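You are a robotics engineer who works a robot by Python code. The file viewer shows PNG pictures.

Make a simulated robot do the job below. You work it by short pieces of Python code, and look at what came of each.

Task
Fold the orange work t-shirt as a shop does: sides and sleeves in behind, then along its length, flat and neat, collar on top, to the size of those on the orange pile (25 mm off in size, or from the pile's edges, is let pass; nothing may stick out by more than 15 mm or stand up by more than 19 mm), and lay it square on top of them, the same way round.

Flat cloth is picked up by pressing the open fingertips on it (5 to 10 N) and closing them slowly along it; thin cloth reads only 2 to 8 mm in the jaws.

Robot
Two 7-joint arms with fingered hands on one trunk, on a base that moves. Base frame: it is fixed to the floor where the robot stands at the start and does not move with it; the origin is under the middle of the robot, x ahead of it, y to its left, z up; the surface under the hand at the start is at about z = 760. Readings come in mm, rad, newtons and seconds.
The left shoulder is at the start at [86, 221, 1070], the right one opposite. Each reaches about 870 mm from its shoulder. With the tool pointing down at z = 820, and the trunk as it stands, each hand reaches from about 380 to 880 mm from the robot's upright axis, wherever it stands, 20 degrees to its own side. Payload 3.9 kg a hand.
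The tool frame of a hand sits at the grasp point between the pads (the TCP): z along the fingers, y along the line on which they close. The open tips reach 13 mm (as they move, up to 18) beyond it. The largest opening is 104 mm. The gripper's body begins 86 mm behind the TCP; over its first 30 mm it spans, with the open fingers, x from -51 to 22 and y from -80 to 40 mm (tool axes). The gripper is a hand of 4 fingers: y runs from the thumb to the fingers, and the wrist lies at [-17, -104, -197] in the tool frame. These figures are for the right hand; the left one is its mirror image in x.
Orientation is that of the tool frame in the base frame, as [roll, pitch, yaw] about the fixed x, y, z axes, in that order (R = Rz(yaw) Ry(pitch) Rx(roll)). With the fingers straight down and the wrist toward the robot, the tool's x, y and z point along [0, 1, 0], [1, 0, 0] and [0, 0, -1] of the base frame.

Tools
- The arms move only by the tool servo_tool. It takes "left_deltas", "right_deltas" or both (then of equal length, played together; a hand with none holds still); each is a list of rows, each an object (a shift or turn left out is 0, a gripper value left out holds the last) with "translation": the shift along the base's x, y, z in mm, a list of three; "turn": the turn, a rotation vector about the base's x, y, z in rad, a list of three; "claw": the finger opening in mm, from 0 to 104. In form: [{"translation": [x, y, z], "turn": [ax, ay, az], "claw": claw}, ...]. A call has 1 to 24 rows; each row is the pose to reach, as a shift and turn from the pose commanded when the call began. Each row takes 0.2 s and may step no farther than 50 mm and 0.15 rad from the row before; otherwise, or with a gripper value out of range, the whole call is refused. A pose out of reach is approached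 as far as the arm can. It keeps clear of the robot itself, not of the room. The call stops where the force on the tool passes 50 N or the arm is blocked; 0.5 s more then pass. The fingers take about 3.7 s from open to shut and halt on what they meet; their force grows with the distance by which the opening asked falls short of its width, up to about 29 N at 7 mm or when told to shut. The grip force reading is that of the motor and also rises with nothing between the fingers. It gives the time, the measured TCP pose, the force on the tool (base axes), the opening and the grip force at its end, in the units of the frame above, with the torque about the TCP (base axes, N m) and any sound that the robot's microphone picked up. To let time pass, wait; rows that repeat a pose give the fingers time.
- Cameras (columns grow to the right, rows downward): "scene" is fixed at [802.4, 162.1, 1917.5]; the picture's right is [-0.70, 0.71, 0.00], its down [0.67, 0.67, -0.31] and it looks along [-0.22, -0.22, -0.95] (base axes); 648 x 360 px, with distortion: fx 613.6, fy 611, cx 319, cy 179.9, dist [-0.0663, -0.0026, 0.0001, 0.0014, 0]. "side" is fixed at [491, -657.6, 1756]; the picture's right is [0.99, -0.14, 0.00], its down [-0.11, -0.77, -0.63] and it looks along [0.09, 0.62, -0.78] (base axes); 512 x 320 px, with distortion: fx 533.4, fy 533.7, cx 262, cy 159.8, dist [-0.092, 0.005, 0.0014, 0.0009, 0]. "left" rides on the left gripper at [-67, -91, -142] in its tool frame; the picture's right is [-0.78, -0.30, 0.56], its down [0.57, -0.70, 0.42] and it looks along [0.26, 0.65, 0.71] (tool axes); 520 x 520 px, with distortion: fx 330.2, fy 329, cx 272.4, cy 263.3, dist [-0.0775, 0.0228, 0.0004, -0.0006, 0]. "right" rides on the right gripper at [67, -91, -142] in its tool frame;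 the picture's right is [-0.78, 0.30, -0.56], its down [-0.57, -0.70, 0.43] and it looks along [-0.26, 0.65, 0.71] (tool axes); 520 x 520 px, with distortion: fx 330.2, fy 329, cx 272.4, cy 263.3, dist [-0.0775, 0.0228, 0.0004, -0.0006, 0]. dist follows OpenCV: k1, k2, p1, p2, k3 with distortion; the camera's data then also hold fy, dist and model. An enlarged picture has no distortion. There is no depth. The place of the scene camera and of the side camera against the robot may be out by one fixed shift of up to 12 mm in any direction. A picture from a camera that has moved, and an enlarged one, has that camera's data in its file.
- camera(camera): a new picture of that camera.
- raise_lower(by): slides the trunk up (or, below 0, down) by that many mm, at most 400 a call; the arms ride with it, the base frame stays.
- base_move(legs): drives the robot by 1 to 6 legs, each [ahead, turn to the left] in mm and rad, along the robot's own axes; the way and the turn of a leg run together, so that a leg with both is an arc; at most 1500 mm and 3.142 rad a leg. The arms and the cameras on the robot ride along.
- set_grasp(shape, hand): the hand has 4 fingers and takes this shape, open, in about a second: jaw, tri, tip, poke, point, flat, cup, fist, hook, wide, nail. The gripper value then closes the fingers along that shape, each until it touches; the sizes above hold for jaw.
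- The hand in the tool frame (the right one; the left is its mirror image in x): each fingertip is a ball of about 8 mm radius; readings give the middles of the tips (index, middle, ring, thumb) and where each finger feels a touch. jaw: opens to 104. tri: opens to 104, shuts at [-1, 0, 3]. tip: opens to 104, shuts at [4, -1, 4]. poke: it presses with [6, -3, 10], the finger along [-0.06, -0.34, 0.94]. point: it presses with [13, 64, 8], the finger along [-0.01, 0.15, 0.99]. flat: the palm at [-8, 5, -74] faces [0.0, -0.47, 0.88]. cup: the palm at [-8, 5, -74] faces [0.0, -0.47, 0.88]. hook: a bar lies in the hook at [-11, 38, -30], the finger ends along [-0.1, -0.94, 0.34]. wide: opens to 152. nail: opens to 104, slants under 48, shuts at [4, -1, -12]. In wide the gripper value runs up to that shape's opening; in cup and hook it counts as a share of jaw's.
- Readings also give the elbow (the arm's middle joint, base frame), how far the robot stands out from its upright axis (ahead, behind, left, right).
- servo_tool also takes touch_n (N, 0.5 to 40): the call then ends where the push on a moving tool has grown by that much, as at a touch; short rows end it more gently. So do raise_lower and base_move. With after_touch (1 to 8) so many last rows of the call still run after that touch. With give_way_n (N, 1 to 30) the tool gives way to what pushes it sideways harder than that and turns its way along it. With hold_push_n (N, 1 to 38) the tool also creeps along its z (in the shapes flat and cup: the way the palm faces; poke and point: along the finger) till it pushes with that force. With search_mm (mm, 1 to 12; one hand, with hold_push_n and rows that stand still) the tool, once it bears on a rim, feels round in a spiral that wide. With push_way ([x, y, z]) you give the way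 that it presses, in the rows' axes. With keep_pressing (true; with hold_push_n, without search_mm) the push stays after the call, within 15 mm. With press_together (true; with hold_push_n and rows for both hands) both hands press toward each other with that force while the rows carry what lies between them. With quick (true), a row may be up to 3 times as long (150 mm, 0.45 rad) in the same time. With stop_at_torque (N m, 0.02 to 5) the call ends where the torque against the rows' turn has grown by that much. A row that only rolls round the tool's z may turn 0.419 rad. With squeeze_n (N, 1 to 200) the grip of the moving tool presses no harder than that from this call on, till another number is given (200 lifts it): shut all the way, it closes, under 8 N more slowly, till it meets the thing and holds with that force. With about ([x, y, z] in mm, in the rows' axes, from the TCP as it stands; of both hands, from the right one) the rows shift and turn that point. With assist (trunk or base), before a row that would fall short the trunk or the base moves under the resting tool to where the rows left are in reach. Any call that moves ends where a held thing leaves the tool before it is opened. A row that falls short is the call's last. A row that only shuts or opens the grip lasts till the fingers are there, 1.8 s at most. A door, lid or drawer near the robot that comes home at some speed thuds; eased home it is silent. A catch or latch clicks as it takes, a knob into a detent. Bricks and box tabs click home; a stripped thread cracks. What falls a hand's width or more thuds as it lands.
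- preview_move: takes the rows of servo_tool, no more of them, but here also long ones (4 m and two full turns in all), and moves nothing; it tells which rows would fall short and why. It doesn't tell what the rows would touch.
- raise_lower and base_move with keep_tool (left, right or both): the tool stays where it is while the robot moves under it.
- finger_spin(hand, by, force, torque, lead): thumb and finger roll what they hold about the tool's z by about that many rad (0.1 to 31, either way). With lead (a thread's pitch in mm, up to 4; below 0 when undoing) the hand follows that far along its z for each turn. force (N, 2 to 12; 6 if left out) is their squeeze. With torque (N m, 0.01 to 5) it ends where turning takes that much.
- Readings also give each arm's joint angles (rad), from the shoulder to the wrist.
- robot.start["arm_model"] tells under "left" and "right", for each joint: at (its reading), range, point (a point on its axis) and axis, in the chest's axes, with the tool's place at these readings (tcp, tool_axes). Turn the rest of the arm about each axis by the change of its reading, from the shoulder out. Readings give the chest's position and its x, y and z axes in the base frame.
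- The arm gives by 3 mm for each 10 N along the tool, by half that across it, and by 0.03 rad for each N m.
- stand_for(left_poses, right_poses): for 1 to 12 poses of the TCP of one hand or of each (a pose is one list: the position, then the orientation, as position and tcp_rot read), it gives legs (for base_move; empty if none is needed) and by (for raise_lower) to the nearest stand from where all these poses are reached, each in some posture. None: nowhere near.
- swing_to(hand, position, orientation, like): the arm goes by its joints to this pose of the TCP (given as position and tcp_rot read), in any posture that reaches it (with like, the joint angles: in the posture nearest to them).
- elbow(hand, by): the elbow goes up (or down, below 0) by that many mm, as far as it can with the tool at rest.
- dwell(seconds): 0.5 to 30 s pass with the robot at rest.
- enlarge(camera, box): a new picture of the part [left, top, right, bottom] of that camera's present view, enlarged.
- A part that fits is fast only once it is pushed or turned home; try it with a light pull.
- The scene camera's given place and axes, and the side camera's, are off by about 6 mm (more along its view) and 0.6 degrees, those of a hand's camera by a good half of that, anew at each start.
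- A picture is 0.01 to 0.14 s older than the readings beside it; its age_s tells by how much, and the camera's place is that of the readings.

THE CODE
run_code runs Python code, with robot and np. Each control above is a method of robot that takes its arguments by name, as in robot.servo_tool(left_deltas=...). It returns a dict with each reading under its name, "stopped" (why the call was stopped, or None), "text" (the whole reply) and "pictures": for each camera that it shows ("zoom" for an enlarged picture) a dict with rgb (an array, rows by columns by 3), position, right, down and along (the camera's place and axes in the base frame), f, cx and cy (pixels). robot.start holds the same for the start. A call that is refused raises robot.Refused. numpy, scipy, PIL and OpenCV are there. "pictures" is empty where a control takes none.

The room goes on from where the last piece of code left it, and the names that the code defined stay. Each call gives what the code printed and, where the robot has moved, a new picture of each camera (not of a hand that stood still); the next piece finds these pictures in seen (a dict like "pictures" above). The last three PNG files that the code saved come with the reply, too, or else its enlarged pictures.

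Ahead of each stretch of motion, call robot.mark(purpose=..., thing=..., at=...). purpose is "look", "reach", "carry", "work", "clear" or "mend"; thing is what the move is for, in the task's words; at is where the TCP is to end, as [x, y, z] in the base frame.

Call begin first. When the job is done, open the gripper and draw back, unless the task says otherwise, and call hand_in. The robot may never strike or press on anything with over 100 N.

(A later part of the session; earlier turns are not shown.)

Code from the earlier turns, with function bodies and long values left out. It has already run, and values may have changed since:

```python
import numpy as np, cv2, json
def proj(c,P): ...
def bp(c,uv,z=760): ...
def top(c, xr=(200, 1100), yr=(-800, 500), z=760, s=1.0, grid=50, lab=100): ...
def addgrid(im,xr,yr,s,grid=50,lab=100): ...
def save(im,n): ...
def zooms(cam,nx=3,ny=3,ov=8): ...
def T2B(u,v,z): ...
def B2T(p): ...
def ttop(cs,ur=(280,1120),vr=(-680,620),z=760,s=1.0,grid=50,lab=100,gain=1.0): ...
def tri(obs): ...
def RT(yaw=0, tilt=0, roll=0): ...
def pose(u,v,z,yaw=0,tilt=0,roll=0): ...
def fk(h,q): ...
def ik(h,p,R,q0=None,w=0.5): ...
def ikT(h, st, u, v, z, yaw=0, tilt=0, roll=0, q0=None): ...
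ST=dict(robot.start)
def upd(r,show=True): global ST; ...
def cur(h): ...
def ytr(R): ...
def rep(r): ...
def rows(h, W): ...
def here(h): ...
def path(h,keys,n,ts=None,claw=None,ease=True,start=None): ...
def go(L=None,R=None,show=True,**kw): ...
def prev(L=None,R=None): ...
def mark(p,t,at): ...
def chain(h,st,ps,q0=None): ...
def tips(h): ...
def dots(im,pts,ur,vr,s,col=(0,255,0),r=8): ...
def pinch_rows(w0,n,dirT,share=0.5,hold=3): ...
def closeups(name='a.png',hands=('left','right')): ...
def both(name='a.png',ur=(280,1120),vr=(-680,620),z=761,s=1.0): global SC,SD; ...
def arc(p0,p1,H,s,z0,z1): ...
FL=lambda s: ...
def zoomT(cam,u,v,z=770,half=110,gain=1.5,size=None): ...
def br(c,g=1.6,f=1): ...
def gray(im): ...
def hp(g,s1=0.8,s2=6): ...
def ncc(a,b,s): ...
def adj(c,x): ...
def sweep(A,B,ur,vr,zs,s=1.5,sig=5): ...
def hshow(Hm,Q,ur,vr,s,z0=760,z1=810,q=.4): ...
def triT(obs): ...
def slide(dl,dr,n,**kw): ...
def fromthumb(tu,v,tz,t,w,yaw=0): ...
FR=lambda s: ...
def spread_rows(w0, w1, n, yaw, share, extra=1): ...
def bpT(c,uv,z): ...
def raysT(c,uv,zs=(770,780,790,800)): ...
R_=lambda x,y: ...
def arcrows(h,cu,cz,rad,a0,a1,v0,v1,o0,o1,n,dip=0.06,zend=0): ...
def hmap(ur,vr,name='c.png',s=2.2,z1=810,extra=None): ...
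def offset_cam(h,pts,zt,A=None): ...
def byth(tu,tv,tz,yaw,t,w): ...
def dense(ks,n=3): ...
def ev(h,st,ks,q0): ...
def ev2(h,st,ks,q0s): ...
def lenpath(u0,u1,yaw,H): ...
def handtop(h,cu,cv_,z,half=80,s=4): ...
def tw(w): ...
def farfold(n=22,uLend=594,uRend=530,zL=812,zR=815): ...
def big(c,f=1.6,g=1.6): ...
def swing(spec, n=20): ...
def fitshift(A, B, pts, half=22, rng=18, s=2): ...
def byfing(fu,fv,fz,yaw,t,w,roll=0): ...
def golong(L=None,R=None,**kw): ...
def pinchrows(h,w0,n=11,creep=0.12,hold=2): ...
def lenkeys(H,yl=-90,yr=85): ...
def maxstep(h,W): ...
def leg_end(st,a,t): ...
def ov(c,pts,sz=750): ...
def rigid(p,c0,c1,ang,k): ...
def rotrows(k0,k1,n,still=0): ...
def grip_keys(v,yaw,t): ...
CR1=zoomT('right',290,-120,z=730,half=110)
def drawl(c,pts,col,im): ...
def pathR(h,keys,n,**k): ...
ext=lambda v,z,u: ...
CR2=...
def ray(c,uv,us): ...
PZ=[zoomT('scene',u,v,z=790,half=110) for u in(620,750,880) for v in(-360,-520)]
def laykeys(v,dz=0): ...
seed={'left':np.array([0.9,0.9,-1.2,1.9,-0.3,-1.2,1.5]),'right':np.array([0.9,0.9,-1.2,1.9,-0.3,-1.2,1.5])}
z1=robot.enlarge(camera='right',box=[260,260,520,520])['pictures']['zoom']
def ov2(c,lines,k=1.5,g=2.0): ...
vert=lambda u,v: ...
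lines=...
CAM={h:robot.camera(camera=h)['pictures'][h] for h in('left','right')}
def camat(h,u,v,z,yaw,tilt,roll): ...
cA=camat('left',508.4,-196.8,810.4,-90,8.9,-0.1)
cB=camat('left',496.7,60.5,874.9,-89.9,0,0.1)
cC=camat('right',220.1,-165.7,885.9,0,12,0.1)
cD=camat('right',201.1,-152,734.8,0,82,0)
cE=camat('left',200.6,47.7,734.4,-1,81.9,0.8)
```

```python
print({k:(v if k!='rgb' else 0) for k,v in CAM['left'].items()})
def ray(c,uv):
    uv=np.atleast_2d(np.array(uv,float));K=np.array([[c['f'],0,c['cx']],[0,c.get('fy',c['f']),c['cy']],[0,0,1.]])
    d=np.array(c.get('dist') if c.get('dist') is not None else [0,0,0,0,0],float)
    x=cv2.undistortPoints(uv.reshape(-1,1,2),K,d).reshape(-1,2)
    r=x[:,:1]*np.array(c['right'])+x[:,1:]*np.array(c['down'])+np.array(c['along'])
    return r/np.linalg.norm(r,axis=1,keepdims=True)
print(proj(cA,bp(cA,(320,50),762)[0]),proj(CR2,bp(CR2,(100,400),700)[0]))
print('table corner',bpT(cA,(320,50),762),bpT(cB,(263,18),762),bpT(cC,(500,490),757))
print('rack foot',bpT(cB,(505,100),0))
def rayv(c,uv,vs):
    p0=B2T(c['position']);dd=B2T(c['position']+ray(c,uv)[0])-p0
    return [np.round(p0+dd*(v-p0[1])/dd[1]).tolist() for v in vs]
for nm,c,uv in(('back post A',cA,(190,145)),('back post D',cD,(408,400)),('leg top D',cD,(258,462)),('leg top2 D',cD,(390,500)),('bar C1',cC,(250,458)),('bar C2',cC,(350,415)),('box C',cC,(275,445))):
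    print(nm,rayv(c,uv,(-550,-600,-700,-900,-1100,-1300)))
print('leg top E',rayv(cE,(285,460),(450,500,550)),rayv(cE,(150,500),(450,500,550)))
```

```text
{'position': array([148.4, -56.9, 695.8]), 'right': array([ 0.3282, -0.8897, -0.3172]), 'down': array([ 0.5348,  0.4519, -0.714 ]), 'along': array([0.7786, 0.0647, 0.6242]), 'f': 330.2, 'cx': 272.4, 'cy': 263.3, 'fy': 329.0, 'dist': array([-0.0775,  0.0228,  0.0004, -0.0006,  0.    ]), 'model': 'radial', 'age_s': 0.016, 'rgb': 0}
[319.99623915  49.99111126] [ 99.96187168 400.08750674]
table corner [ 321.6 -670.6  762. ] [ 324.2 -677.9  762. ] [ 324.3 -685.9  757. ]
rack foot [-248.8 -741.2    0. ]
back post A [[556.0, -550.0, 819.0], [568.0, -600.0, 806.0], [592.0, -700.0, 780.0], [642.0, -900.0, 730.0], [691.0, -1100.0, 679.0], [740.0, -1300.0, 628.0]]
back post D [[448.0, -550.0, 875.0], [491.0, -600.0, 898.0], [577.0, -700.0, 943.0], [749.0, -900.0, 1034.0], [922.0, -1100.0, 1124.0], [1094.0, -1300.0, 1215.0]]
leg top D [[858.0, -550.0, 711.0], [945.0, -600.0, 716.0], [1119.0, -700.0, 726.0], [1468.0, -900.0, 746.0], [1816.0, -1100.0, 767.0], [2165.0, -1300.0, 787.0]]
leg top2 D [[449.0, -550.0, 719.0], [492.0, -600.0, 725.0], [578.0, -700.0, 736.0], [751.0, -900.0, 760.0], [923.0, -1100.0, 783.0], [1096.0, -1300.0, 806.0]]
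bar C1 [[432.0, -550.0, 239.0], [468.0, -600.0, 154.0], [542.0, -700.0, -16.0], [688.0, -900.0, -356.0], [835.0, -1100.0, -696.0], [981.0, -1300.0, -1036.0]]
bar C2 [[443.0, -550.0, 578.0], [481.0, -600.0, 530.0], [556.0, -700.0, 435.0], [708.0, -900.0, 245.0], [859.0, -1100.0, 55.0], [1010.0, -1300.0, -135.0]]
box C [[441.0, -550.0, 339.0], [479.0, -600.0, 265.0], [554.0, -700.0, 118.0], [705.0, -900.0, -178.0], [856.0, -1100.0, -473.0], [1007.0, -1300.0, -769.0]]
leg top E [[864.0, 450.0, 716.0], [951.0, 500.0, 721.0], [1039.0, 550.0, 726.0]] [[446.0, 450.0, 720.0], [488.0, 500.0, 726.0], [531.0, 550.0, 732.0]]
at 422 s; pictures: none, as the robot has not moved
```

```python
def showchain(st,KL,KR,q=None,n=3,nm=''):
    out={}
    for h,K in(('left',KL),('right',KR)):
        o=chain(h,st,dense(K,n),None if q is None else q[h]);out[h]=o[-1][2]
        print(nm,h,'err',round(float(max(x[0] for x in o)),1),[round(float(x[1]),2) for x in o[::n]],'q',np.round(o[-1][2],2),'elbow',np.round(o[-1][3][3]),'min v',round(min(x[3][:,1].min() for x in o)))
    return out
st0=(-209.1,25.6,0.1,1135)
VL,VR=52,-150.7
def two(keys,vl,vr,dul=0,dur=-7,dzr=-5): return [(k[0]+dul,vl,k[1],0,k[2],0) for k in keys],[(k[0]+dur,vr,k[1]+dzr,0,k[2],0) for k in keys]
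q=showchain(st0,*two([(303,782,88),(315,830,70),(345,885,35)],VL,VR),nm='lift')
st1=(-209.1,25.6,0.1,1365)
KL=[(345,VL,1115,0,35,0),(305,VL+125,1110,0,-5,0)];KR=[(338,VR,1110,0,35,0),(298,VR+125,1105,0,-5,0)]
q=showchain(st1,KL,KR,q,n=6,nm='shift')
S1=(55,-263,-8,1365)
def relpose(p,sa,sb):
    a=np.radians(sb[2]-sa[2]);d=np.array(p[:2])-sa[:2];return (sb[0]+d[0]*np.cos(a)-d[1]*np.sin(a),sb[1]+d[0]*np.sin(a)+d[1]*np.cos(a),p[2]+sb[3]-sa[3],p[3]+sb[2]-sa[2],p[4],p[5])
l1,r1=relpose(KL[-1],st1,S1),relpose(KR[-1],st1,S1);print(np.round(l1),np.round(r1))
A,B=two([(555,1062,-5),(640,1045,-14),(720,1000,-22)],-335,-538)
q=showchain(S1,[l1]+A,[r1]+B,q,nm='S1')
for cz in(1365,1300):
  S2=leg_end(S1,190,0)[:3]+(cz,);print(S2)
  A2,B2=two([(720,1000,-22),(790,930,-31),(835,860,-36),(855,820,-38),(925,828,-20)],-335,-538)
  showchain(S2,A2,B2,q,nm='S2')
```

```text
lift left err 0.0 [0.52, 0.77, 0.53] q [ 0.1   0.19 -0.77  1.98 -0.75 -1.08  0.96] elbow [-87. 282. 851.] min v 69
lift right err 0.0 [0.26, 0.57, 0.3] q [ 0.04  0.88 -0.66  2.22 -0.48 -0.95  1.3 ] elbow [-104. -408.  937.] min v -408
shift left err 0.0 [0.53, 0.2] q [ 0.26  0.19 -0.34  2.16  0.04 -1.81  0.46] elbow [ -35.  288. 1095.] min v 69
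shift right err 0.0 [0.3, 0.23] q [ 0.53  0.5  -0.77  2.14  0.29 -1.77  1.04] elbow [  37. -301. 1152.] min v -408
[ 585. -186. 1110.   -8.   -5.    0.] [ 550. -385. 1105.   -8.   -5.    0.]
S1 left err 0.0 [0.2, 0.25, 0.31, 0.36] q [ 0.93 -0.05 -0.38  0.85  0.2  -1.46  0.71] elbow [ 391. -151. 1208.] min v -318
S1 right err 0.0 [0.23, 0.36, 0.55, 0.67] q [ 0.91  0.43 -0.67  1.    0.77 -1.33  0.36] elbow [ 341. -593. 1227.] min v -699
(np.float64(243.15093306089838), np.float64(-289.44288918241244), np.float64(-8.0), 1365)
S2 left err 28.4 [0.18, 0.37, 0.33, 0.33, 0.33] q [ 1.15  0.02 -1.9   0.36  1.56 -0.68  0.94] elbow [ 591. -185. 1230.] min v -318
S2 right err 36.0 [0.42, 0.52, 0.53, 0.33, 0.33] q [ 1.09  0.18 -1.67  0.36  1.57 -0.62  0.37] elbow [ 550. -534. 1228.] min v -697
(np.float64(243.15093306089838), np.float64(-289.44288918241244), np.float64(-8.0), 1300)
S2 left err 0.2 [0.05, 0.17, 0.24, 0.3, 0.44] q [ 1.05  0.05 -1.    0.47  0.77 -1.01  0.82] elbow [ 597. -172. 1165.] min v -318
S2 right err 6.0 [0.28, 0.38, 0.57, 0.33, 0.33] q [ 1.17  0.21 -1.55  0.36  1.57 -0.81  0.28] elbow [ 564. -535. 1191.] min v -707
at 422 s; pictures: none, as the robot has not moved
```

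```python
qq=showchain(st0,*two([(303,782,88),(315,830,70),(345,885,35)],VL,VR),nm='lift');qq=showchain(st1,KL,KR,qq,n=6,nm='shift')
o=chain('right',S1,dense([r1]+B,3),qq['right'])
for x in o[3::3]: print(np.round(x[3]).astype(int).tolist())
S2=leg_end(S1,190,0)[:3]+(1290,)
o=chain('right',S2,dense(B2,3),o[-1][2])
for x in o[::3]: print(np.round(x[3]).astype(int).tolist(),np.round(x[2],2))
```

```text
lift left err 0.0 [0.52, 0.77, 0.53] q [ 0.1   0.19 -0.77  1.98 -0.75 -1.08  0.96] elbow [-87. 282. 851.] min v 69
lift right err 0.0 [0.26, 0.57, 0.3] q [ 0.04  0.88 -0.66  2.22 -0.48 -0.95  1.3 ] elbow [-104. -408.  937.] min v -408
shift left err 0.0 [0.53, 0.2] q [ 0.26  0.19 -0.34  2.16  0.04 -1.81  0.46] elbow [ -35.  288. 1095.] min v 69
shift right err 0.0 [0.3, 0.23] q [ 0.53  0.5  -0.77  2.14  0.29 -1.77  1.04] elbow [  37. -301. 1152.] min v -408
[[103, -425, 1365], [98, -494, 1366], [107, -558, 1307], [156, -699, 1168], [256, -647, 1179], [461, -555, 1262], [490, -555, 1215]]
[[103, -425, 1365], [104, -494, 1368], [141, -549, 1312], [253, -664, 1185], [359, -624, 1191], [579, -555, 1256], [601, -555, 1205]]
[[103, -425, 1365], [110, -494, 1373], [173, -529, 1326], [341, -593, 1227], [451, -577, 1209], [690, -555, 1216], [704, -555, 1163]]
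[[291, -451, 1290], [289, -521, 1292], [313, -580, 1233], [397, -707, 1096], [493, -652, 1120], [690, -555, 1216], [704, -555, 1163]] [ 0.41  0.72 -0.49  2.08  0.73 -1.75  0.69]
[[291, -451, 1290], [294, -521, 1294], [337, -569, 1236], [464, -664, 1107], [569, -624, 1105], [795, -555, 1147], [801, -555, 1093]] [ 0.64  0.56 -0.62  1.55  0.77 -1.65  0.55]
[[291, -451, 1290], [297, -520, 1296], [356, -553, 1243], [515, -608, 1126], [622, -587, 1096], [859, -555, 1075], [860, -555, 1020]] [ 0.83  0.38 -0.73  0.99  0.81 -1.46  0.4 ]
[[291, -451, 1290], [300, -519, 1302], [378, -533, 1267], [564, -535, 1181], [667, -542, 1133], [885, -555, 1035], [884, -555, 980]] [ 1.16  0.21 -1.42  0.37  1.54 -1.14  0.23]
[[291, -451, 1290], [301, -519, 1302], [380, -527, 1267], [565, -515, 1182], [668, -528, 1137], [887, -555, 1043], [903, -555, 991]] [ 1.18  0.14 -1.42  0.23  1.51 -0.85  0.19]
at 422 s; pictures: none, as the robot has not moved
```

```python
qd={'left':np.array([0.3,0.1,-0.3,2.0,0,-1.7,0.4]),'right':np.array([0.1,0.2,0.0,2.0,0,-1.7,0.0])}
for S1,adv in(((45,-205,-8,1400),(100,110)),((45,-235,-8,1400),(100,105))):
    A,B=two([(555,1062,0),(640,1045,-5),(715,1003,-10)],-335,-538)
    q=showchain(S1,A,B,qd,nm='S1')
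    S2=leg_end(S1,adv[0]+adv[1],0)[:3]+(1400,);print(S2)
    A2,B2=two([(715,1003,-10),(790,935,-18)],-335,-538)
    q=showchain(S2,A2,B2,q,nm='S2')
    S3=S2[:3]+(1290,)
    A3,B3=two([(790,935,-18),(835,870,-30),(855,820,-36),(925,828,-18)],-335,-538)
    q=showchain(S3,A3,B3,q,nm='S3')
    S3=S2[:3]+(1240,)
    q=showchain(S3,A3[2:],B3[2:],q,nm='S4')
print(rayv(cD,(432,185),(-700,)),rayv(cD,(418,410),(-700,)))
```

```text
S1 left err 0.0 [0.27, 0.25, 0.25] q [ 0.9  -0.16 -0.47  0.74 -0.   -1.21  0.88] elbow [ 361. -120. 1236.] min v -318
S1 right err 0.0 [0.5, 0.54, 0.57] q [ 0.69  0.17 -0.04  1.02  0.23 -1.21  0.  ] elbow [ 297. -488. 1201.] min v -555
(np.float64(252.95629443572977), np.float64(-234.22635120161374), np.float64(-8.0), 1400)
S2 left err 0.0 [0.37, 0.33] q [ 0.44 -0.07 -0.64  1.26 -0.04 -1.42  0.91] elbow [ 488.  -92. 1149.] min v -318
S2 right err 0.0 [0.5, 0.52] q [ 0.28  0.11 -0.11  1.45  0.14 -1.37  0.05] elbow [ 400. -504. 1132.] min v -555
S3 left err 1.9 [0.29, 0.29, 0.33, 0.39] q [ 1.25 -0.01 -1.69  0.43  1.38 -0.88  1.  ] elbow [ 609. -150. 1186.] min v -318
S3 right err 0.0 [0.33, 0.44, 0.41, 0.47] q [ 0.91  0.15 -0.2   0.5   0.35 -1.03  0.05] elbow [ 549. -496. 1139.] min v -555
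S4 left err 0.0 [0.62, 0.63] q [ 1.35  0.23 -1.69  0.84  1.33 -0.96  1.19] elbow [ 644.  -97. 1178.] min v -318
S4 right err 0.0 [0.48, 0.57] q [ 0.84  0.17 -0.16  0.78  0.3  -1.23  0.07] elbow [ 535. -507. 1072.] min v -555
S1 left err 0.0 [0.32, 0.3, 0.3] q [ 0.81 -0.1  -0.45  0.88 -0.02 -1.26  0.82] elbow [ 355. -128. 1216.] min v -318
S1 right err 0.0 [0.47, 0.5, 0.53] q [ 0.68  0.13 -0.08  1.05  0.19 -1.22  0.06] elbow [ 295. -506. 1196.] min v -555
(np.float64(248.00495409202193), np.float64(-263.5304856968134), np.float64(-8.0), 1400)
S2 left err 0.0 [0.41, 0.37] q [ 0.4  -0.03 -0.6   1.33 -0.05 -1.43  0.85] elbow [ 476. -107. 1142.] min v -318
S2 right err 0.0 [0.48, 0.49] q [ 0.29  0.09 -0.17  1.44  0.11 -1.37  0.1 ] elbow [ 398. -524. 1132.] min v -555
S3 left err 0.0 [0.29, 0.33, 0.28, 0.31] q [ 1.01 -0.09 -0.56  0.42  0.3  -1.05  0.77] elbow [ 585. -174. 1149.] min v -318
S3 right err 0.0 [0.33, 0.44, 0.38, 0.44] q [ 0.94  0.11 -0.24  0.48  0.35 -1.02  0.1 ] elbow [ 547. -512. 1142.] min v -555
S4 left err 0.0 [0.34, 0.38] q [ 0.92 -0.02 -0.51  0.74  0.24 -1.27  0.77] elbow [ 584. -147. 1081.] min v -318
S4 right err 0.0 [0.48, 0.54] q [ 0.85  0.14 -0.2   0.77  0.29 -1.22  0.13] elbow [ 533. -525. 1074.] min v -555
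[[612.0, -700.0, 1767.0]] [[546.0, -700.0, 920.0]]
at 422 s; pictures: none, as the robot has not moved
```

```python
mark('carry','folded orange t-shirt to the orange pile',(345,52,1150))
sl=np.r_[here('left')[:3],0,88,0];sr=np.r_[here('right')[:3],0,88,0]
KL=[(312,52,825,0,76,0),(340,52,895,0,35,0)];KR=[(305,-150.7,820,0,76,0),(334,-150.7,890,0,35,0)]
L=path('left',KL,14,start=sl,ts=np.array([0.35,1]));R=path('right',KR,14,start=sr,ts=np.array([0.35,1]))
print(maxstep('left',L))
r=prev(L,R)
if 'every row is in reach' in r['text']:
    r=go(L,R)
    closeups('c.png')
    both('a.png',ur=(200,650),vr=(-280,200),z=800,s=2.0)
```

```text
(np.float64(10.782917858576042), 0.0962381952534499)
every row is in reach
left fingertips at the last pose, as now bent (base frame): [[349.0, -50.0, 897.0], [354.0, -32.0, 897.0], [352.0, -11.0, 897.0], [335.0, -39.0, 888.0]]
right fingertips at the last pose, as now bent (base frame): [[294.0, -228.0, 891.0], [291.0, -247.0, 893.0], [278.0, -263.0, 891.0], [277.0, -232.0, 883.0]]
t 425.0 stopped: None
  left T [340.   52.1 895.1] ytr [-0.2 35.4 -0. ] F [-0.1 -0.4  0.6] w 0.0 g 29.0 q [ 0.11  0.2  -0.78  2.02 -0.75 -1.11  0.95]
  right T [ 334.  -151.   889.6] ytr [-0.2 35.1 -0.1] F [-0.2 -0.1 -0.1] w 2.9 g 28.5 q [-0.07  0.65 -0.53  2.24 -0.46 -0.92  1.02]
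  base [-209.1   25.6] 0.1 chest z 1135.0
   left joints allow a turn about the tool's z of [5.76, -0.524]
   right joints allow a turn about the tool's z of [0.698, -1.396]
at 426 s; pictures: scene, right, left, side, c.png, a.png, b.png
```

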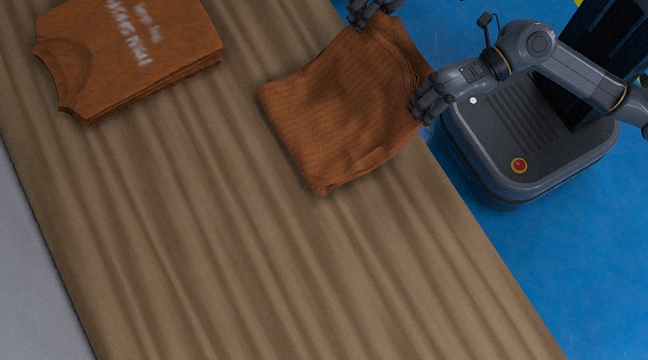

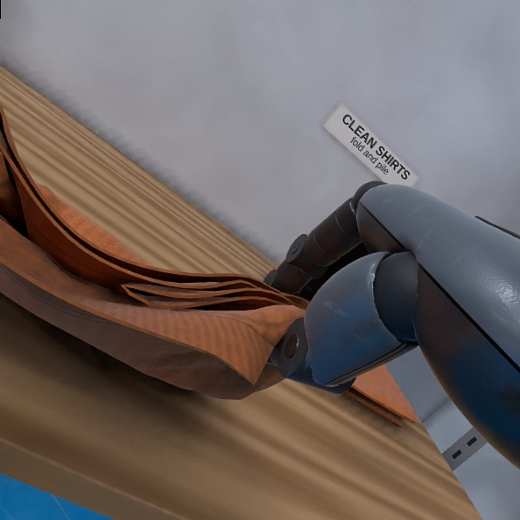

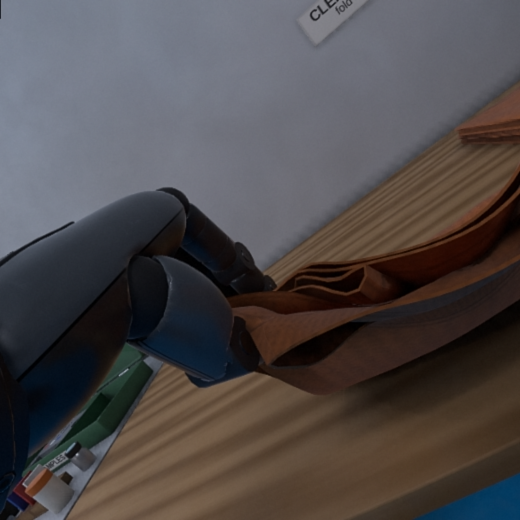

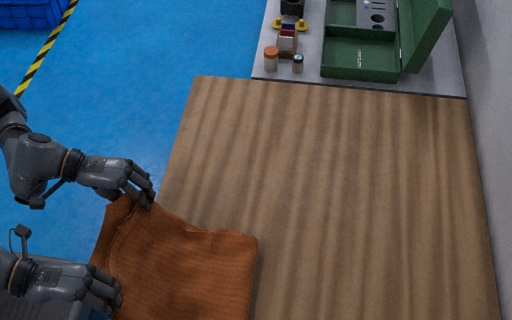

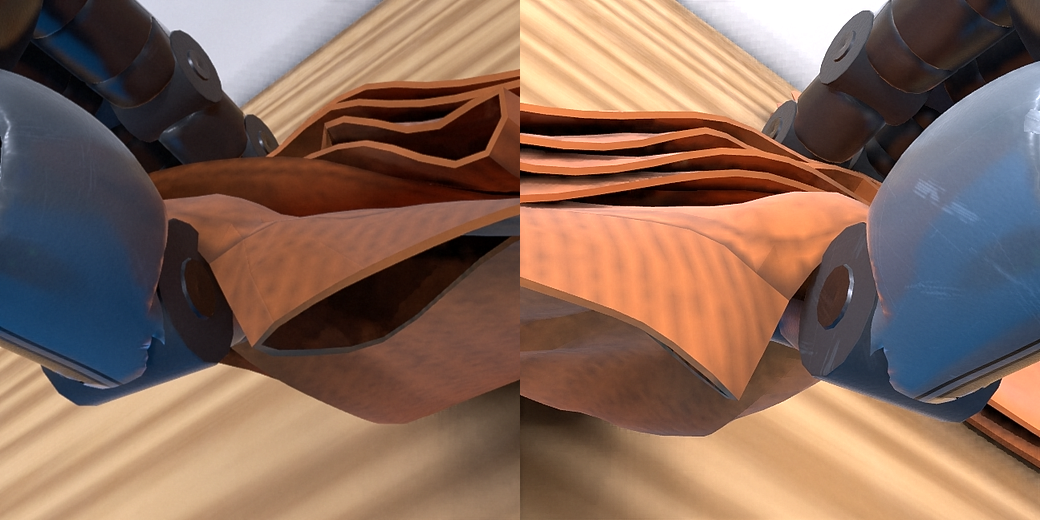

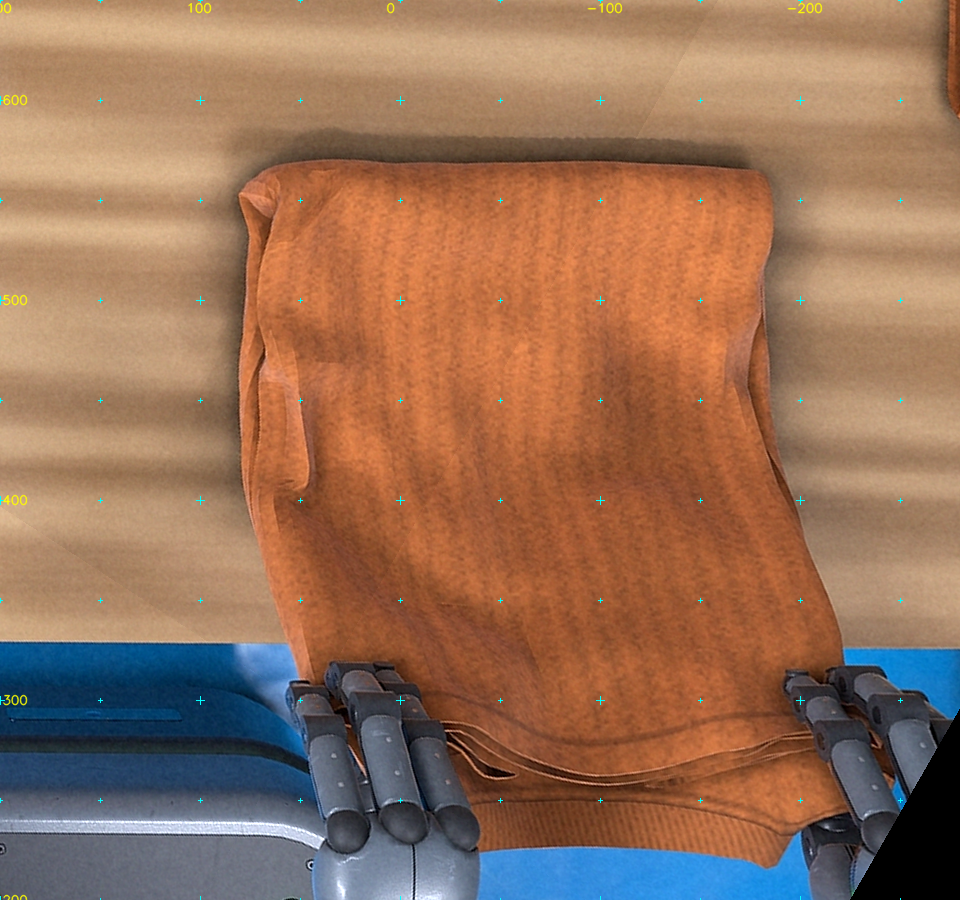

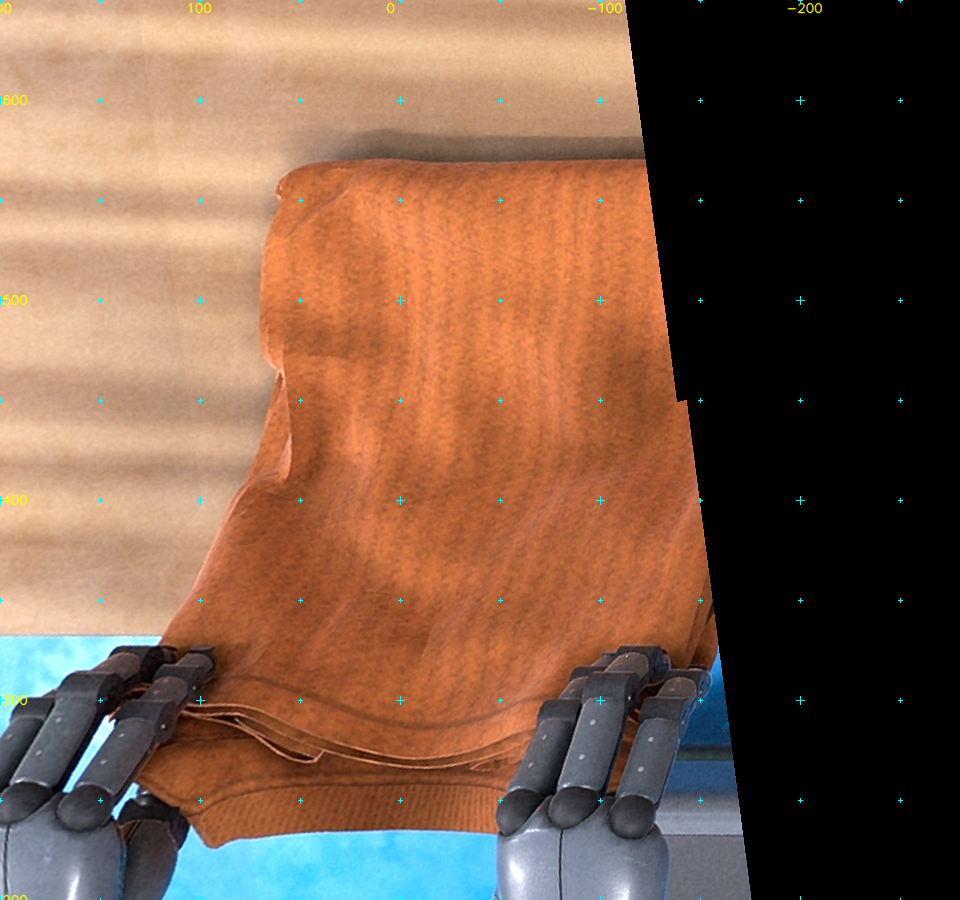

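```python
print(np.round(ST['left_fingertips'],1).tolist(),np.round(ST['right_fingertips'],1).tolist())
a=zoomT('side',335,52,z=895,half=45)['rgb'];b=zoomT('scene',335,46,z=895,half=50)['rgb']
save(np.clip(np.hstack([cv2.resize(a,(880,550)),cv2.resize(b,(990,550))])*1.8,0,255).astype(np.uint8),'a.png')
ims=[robot.enlarge(camera=h,box=b)['pictures']['zoom']['rgb'] for h,b in(('left',[200,230,360,390]),('right',[175,230,335,390]))]
save(np.clip(np.hstack([cv2.resize(i,(750,750)) for i in ims])*2.4,0,255).astype(np.uint8),'c.png')
```

```text
[[-6.6, 7.2, 5.4], [11.0, 8.5, 5.1], [28.3, -0.6, 0.6], [1.1, -9.8, 3.2]] [[6.1, 8.2, 4.3], [-10.9, 9.5, 4.1], [-30.0, 3.4, 1.0], [-1.4, -10.0, 1.9]]
at 426 s; pictures: a.png, c.png
```

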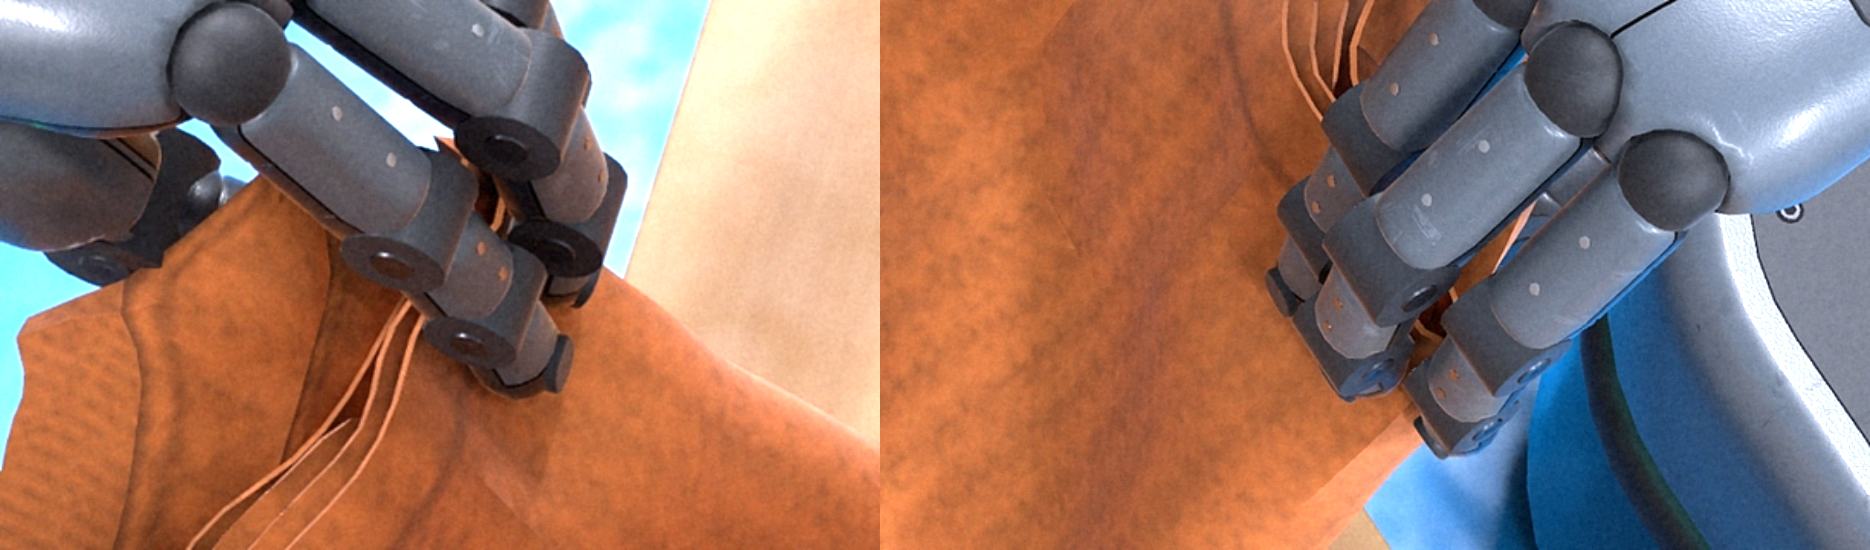

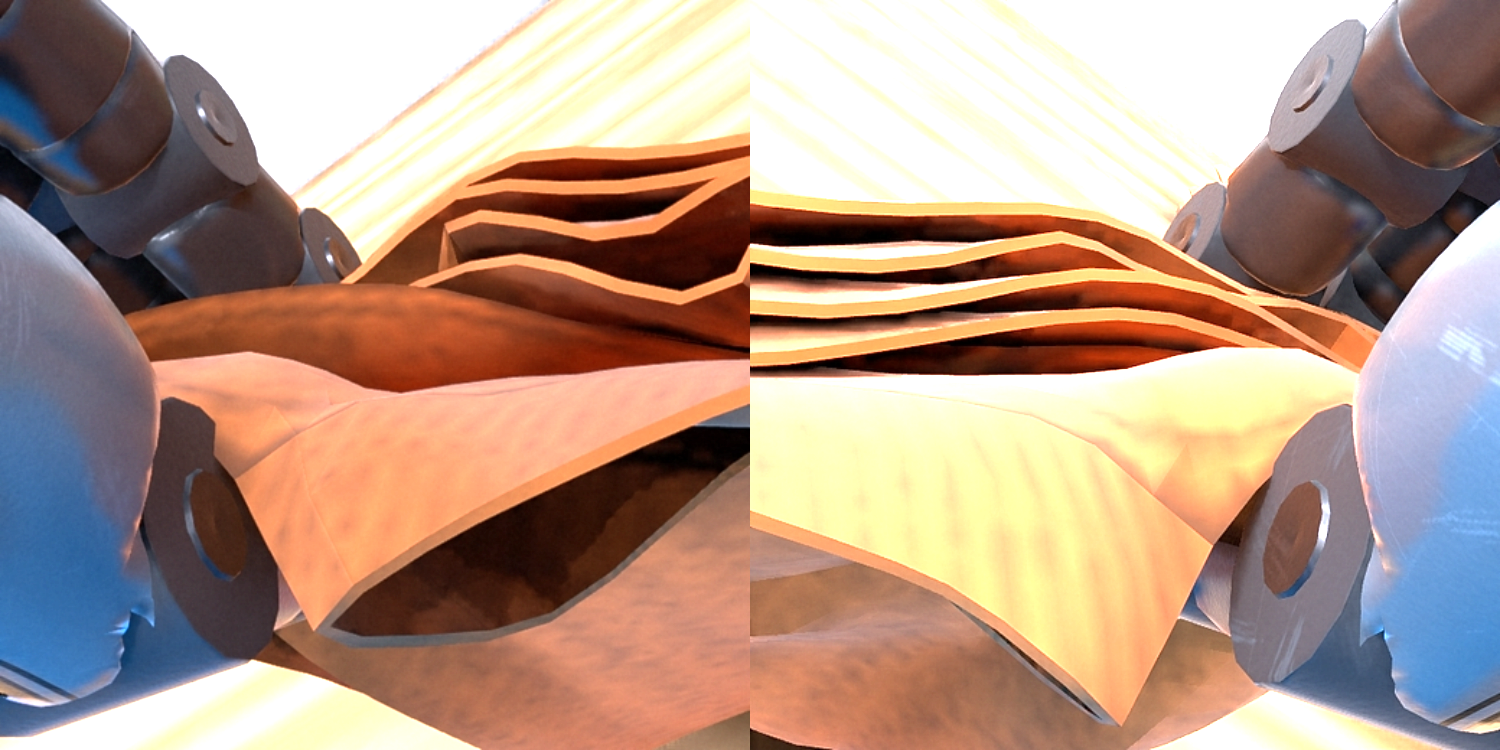

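```python
r=upd(robot.raise_lower(by=255))
a=zoomT('side',340,-30,z=1000,half=170)['rgb'];b=zoomT('scene',340,-50,z=1000,half=200)['rgb']
save(np.clip(np.vstack([cv2.resize(a,(1152,720)),cv2.resize(b,(1152,640))])*1.7,0,255).astype(np.uint8),'a.png')
closeups('c.png')
```

```text
t 430.0 stopped: None
  left T [ 340.8   52.2 1149. ] ytr [-0.2 35.4 -0. ] F [-0.8 -0.2  0.1] w 0.0 g 28.5 q [ 0.11  0.2  -0.78  2.02 -0.75 -1.1   0.95]
  right T [ 335.1 -151.3 1143.6] ytr [-0.2 35.  -0.1] F [-0.1 -0.1 -0.3] w 2.9 g 29.0 q [-0.07  0.64 -0.53  2.24 -0.46 -0.92  1.02]
  base [-209.1   25.6] 0.1 chest z 1389.8
at 431 s; pictures: scene, right, left, side, a.png, c.png
```

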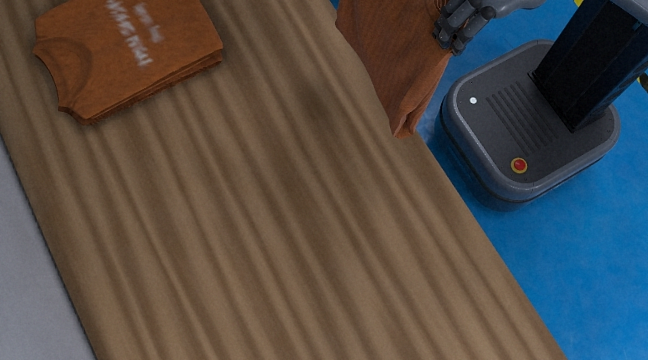

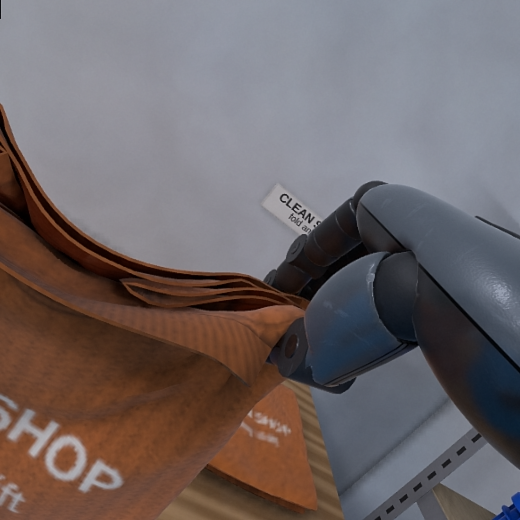

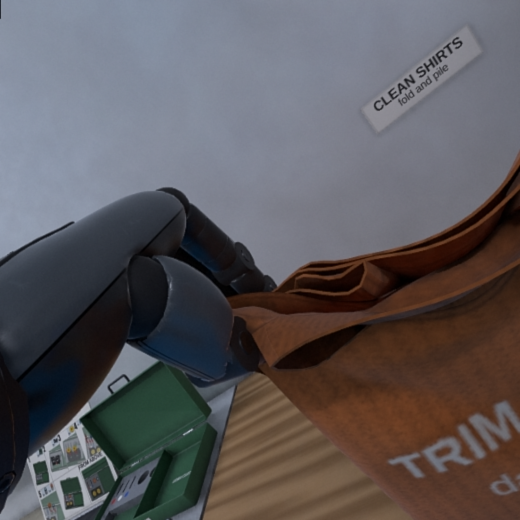

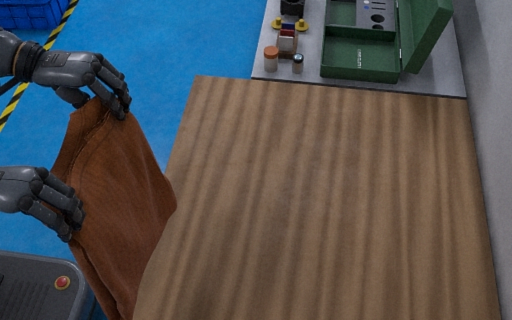

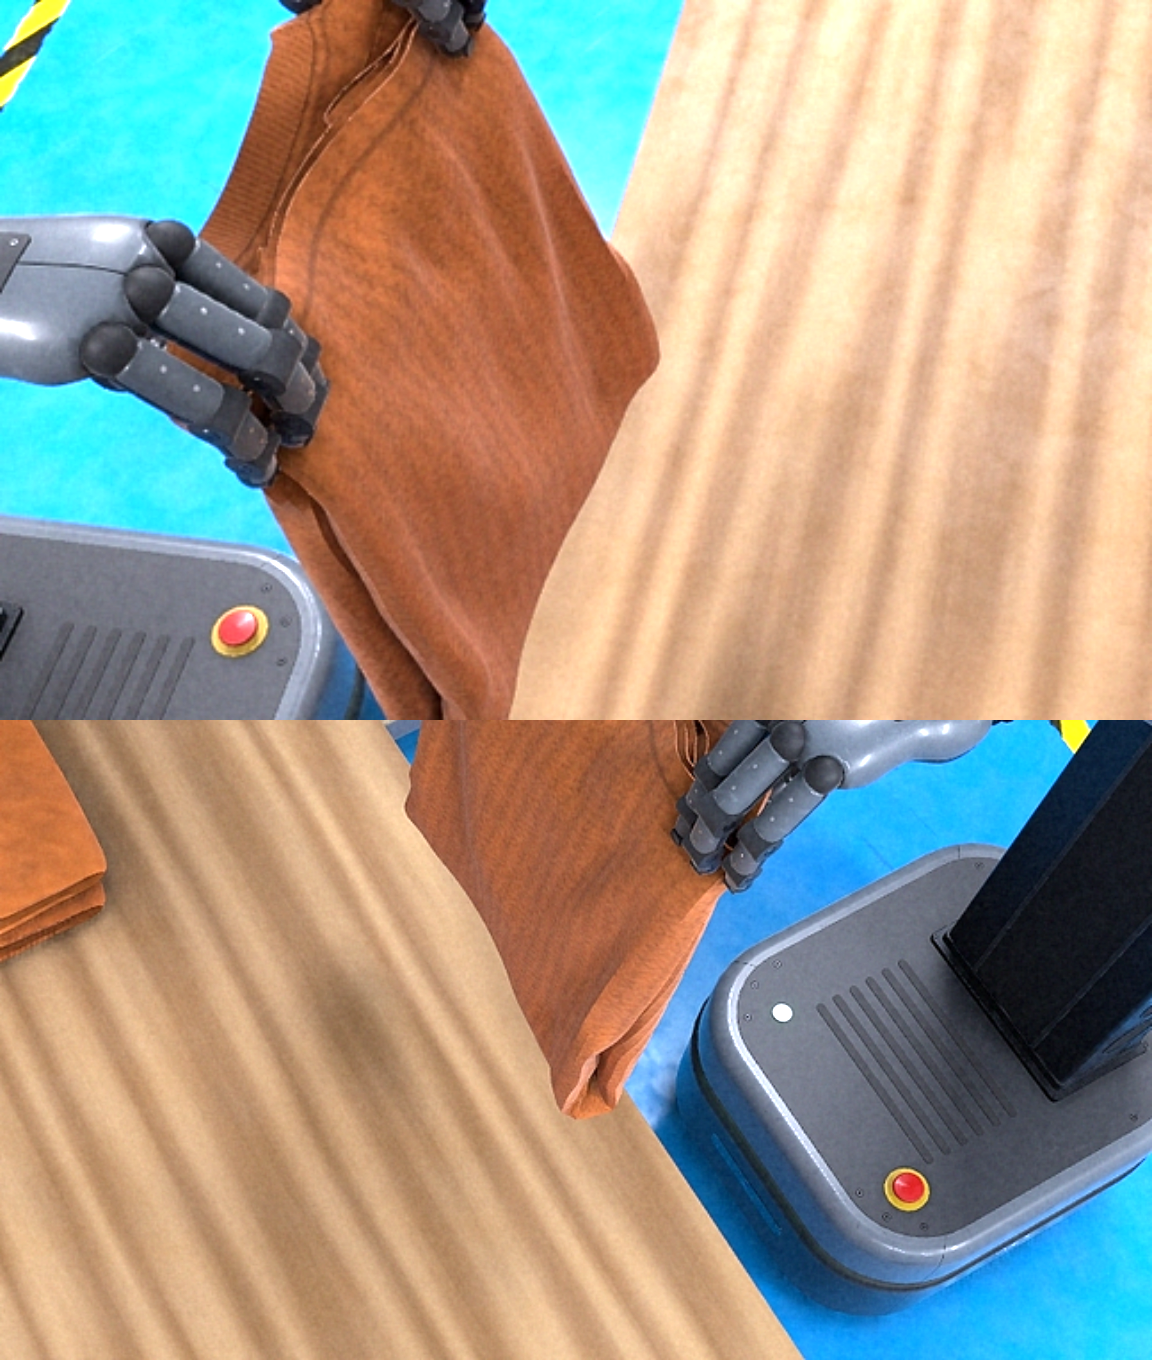

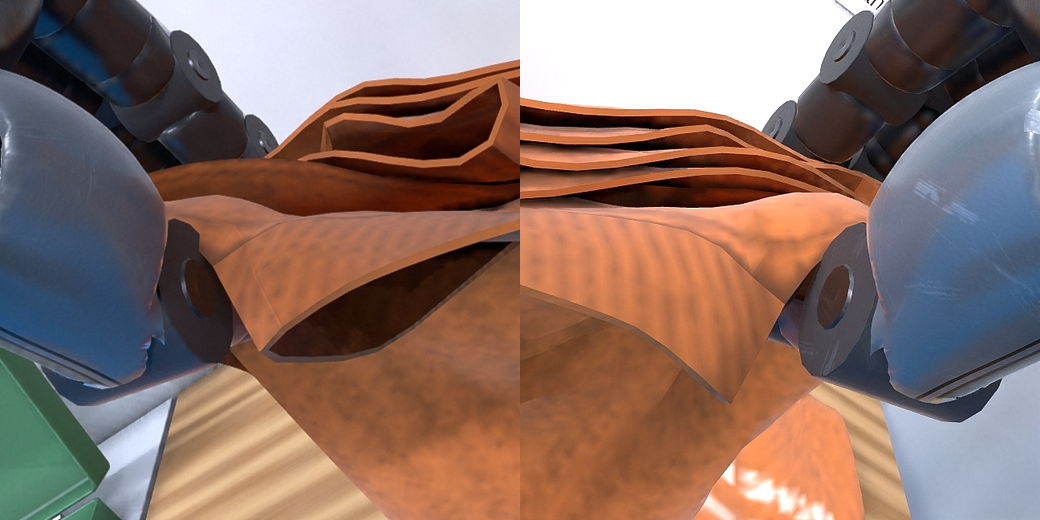

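```python
mark('carry','folded orange t-shirt to the orange pile',(560,-335,1110))
L=path('left',[(322,114,1120,0,-2,0)],10);R=path('right',[(317,-92.5,1115,0,-2,0)],10)
print(maxstep('left',L))
r=prev(L,R)
if 'every row is in reach' in r['text']:
    r=go(L,R)
    print('elbows',np.round(B2T(np.array(ST['left_elbow']))),np.round(B2T(np.array(ST['right_elbow']))))
    closeups('c.png')
```

```text
(np.float64(8.95259504795321), 0.08247727301228688)
every row is in reach
left fingertips at the last pose, as now bent (base frame): [[346.0, 16.0, 1116.0], [350.0, 34.0, 1116.0], [347.0, 53.0, 1120.0], [330.0, 29.0, 1119.0]]
right fingertips at the last pose, as now bent (base frame): [[290.0, -167.0, 1112.0], [287.0, -185.0, 1112.0], [276.0, -202.0, 1115.0], [271.0, -170.0, 1114.0]]
t 433.7 stopped: None
  left T [ 321.2  114.  1121. ] ytr [ 0.3 -2.5  0. ] F [-0.4 -0.6 -0.8] w 0.0 g 29.3 q [ 0.33  0.22 -0.53  2.06 -0.01 -1.73  0.66]
  right T [ 316.   -91.8 1115.7] ytr [ 0.  -2.   0.1] F [ 0.1 -0.4 -0.5] w 1.8 g 28.7 q [ 0.34  0.5  -0.58  2.15  0.2  -1.66  0.82]
  base [-209.1   25.6] 0.1 chest z 1390.9
   left joints allow a turn about the tool's z of [4.189, -0.524]
   right joints allow a turn about the tool's z of [0.524, -4.189]
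elbows [ -15.  290. 1129.] [ -15. -311. 1153.]
at 434 s; pictures: scene, right, left, side, c.png
```

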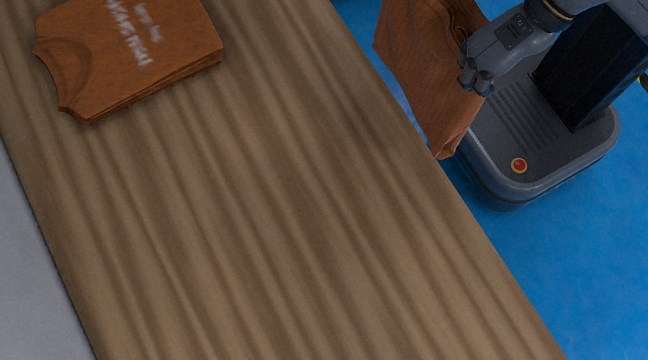

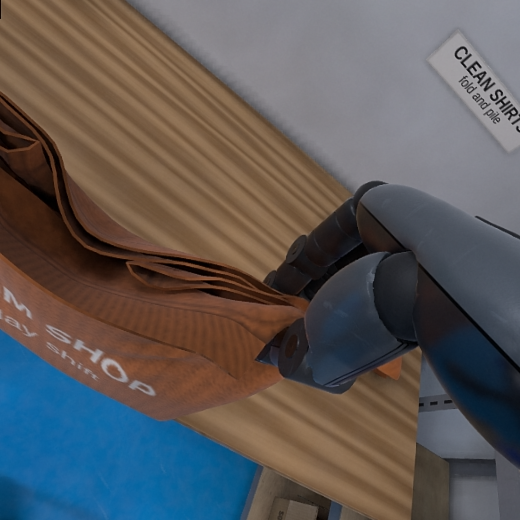

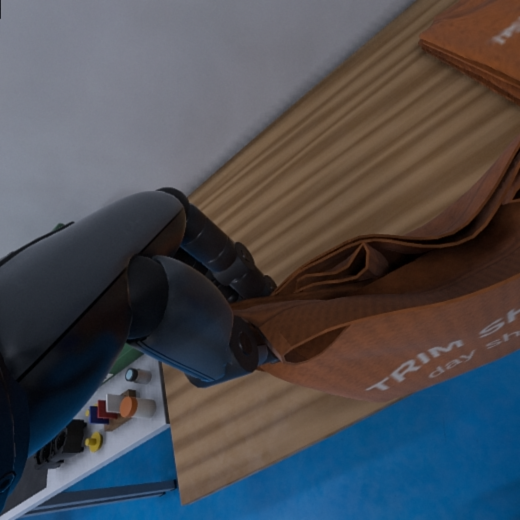

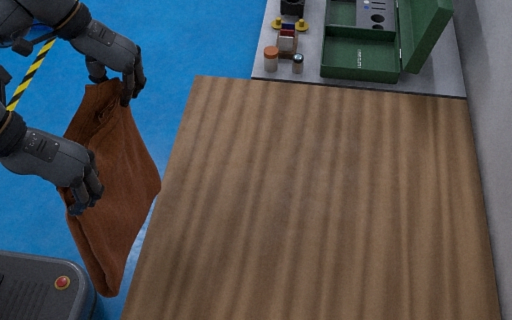

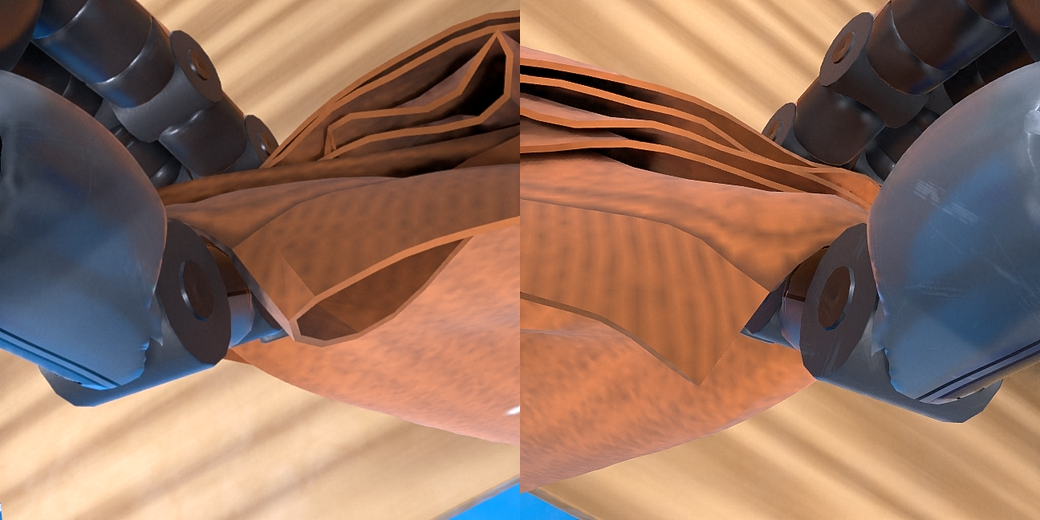

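```python
r=upd(robot.elbow(hand='right',by=-45))
print('elbows',np.round(B2T(np.array(ST['left_elbow']))),np.round(B2T(np.array(ST['right_elbow']))))
from scipy.optimize import least_squares as lsq
s0=(-209.1,25.6,0.1,1390);tgt=(45,-222,-8)
def legsof(x):
    th,sd_=x;t2=th+np.radians(tgt[2]-s0[2]);return [[50*th,-th],[sd_,0],[250*t2,t2]]
def endof(x):
    s=s0
    for a,t in legsof(x): s=leg_end(s,a,t)
    return s
x=lsq(lambda x:np.array(endof(x)[:2])-tgt[:2],[1.1,50]).x;LEGS=legsof(x);print(np.round(LEGS,3),np.round(endof(x),1))
s=s0;mv=[]
pts={'R hand':(316,-125),'R elbow':tuple(B2T(np.array(ST['right_elbow']))[:2]),'R shoulder':(-123,25.6-340),'base FR':(31,-214)}
for a,t in LEGS:
    for f in np.linspace(0,1,12):
        s1=leg_end(s,a*f,t*f);mv.append([relpose(p+(0,0,0,0),s0,s1)[:2] for p in pts.values()])
    s=leg_end(s,a,t)
mv=np.array(mv);print(list(pts),np.round(mv[:,:,1].min(0)),np.round(mv[:,:,0].max(0)))
```

```text
t 437.9 stopped: None
  left T [ 320.8  114.4 1121.2] ytr [ 0.3 -2.4  0. ] F [-0.2  0.  -0.6] w 0.0 g 28.9 q [ 0.33  0.22 -0.53  2.06 -0.01 -1.73  0.66]
  right T [ 316.1  -91.8 1116. ] ytr [ 0.2 -2.1  0. ] F [ 0.1 -0.4 -0.6] w 1.8 g 29.2 q [ 0.22  0.06 -0.39  2.08 -0.12 -1.7   0.42]
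  base [-209.1   25.6] 0.1 chest z 1390.5
elbows [ -15.  290. 1128.] [ -48. -198. 1114.]
[[ 70.061  -1.401]
 [ -0.      0.   ]
 [314.964   1.26 ]] [  51.8 -220.8   -8.  1390. ]
['R hand', 'R elbow', 'R shoulder', 'base FR'] [-634. -473. -570. -519.] [550. 179.  89. 256.]
at 438 s; pictures: scene, side
```

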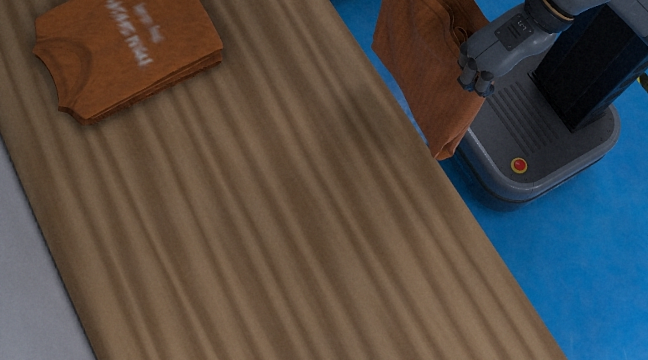

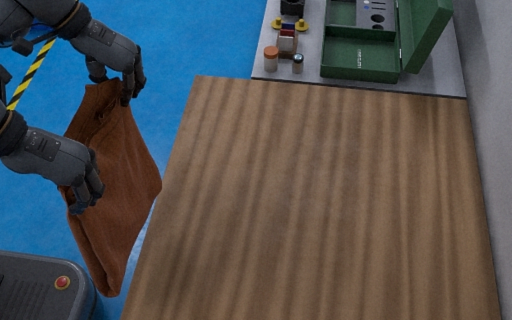

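```python
r=upd(robot.base_move(legs=[[70,-1.401],[315,1.26]]))
print('elbows',np.round(B2T(np.array(ST['left_elbow']))),np.round(B2T(np.array(ST['right_elbow']))))
closeups('c.png')
```

```text
t 446.0 stopped: None
  left T [ 581.7 -226.2 1120.7] ytr [-8.5 -2.4  0.1] F [-0.3  0.2 -0.5] w 0.0 g 29.1 q [ 0.33  0.22 -0.53  2.06 -0.01 -1.73  0.66]
  right T [ 545.1 -429.5 1115.4] ytr [-8.8 -2.1  0. ] F [ 0.  -0.1 -0.9] w 1.4 g 28.9 q [ 0.22  0.06 -0.39  2.08 -0.12 -1.7   0.42]
  base [  43.6 -229.2] -9.1 chest z 1390.8
   cut short leg 2
elbows [ 276.   -0. 1128.] [ 168. -478. 1114.]
at 446 s; pictures: scene, right, left, side, c.png
```

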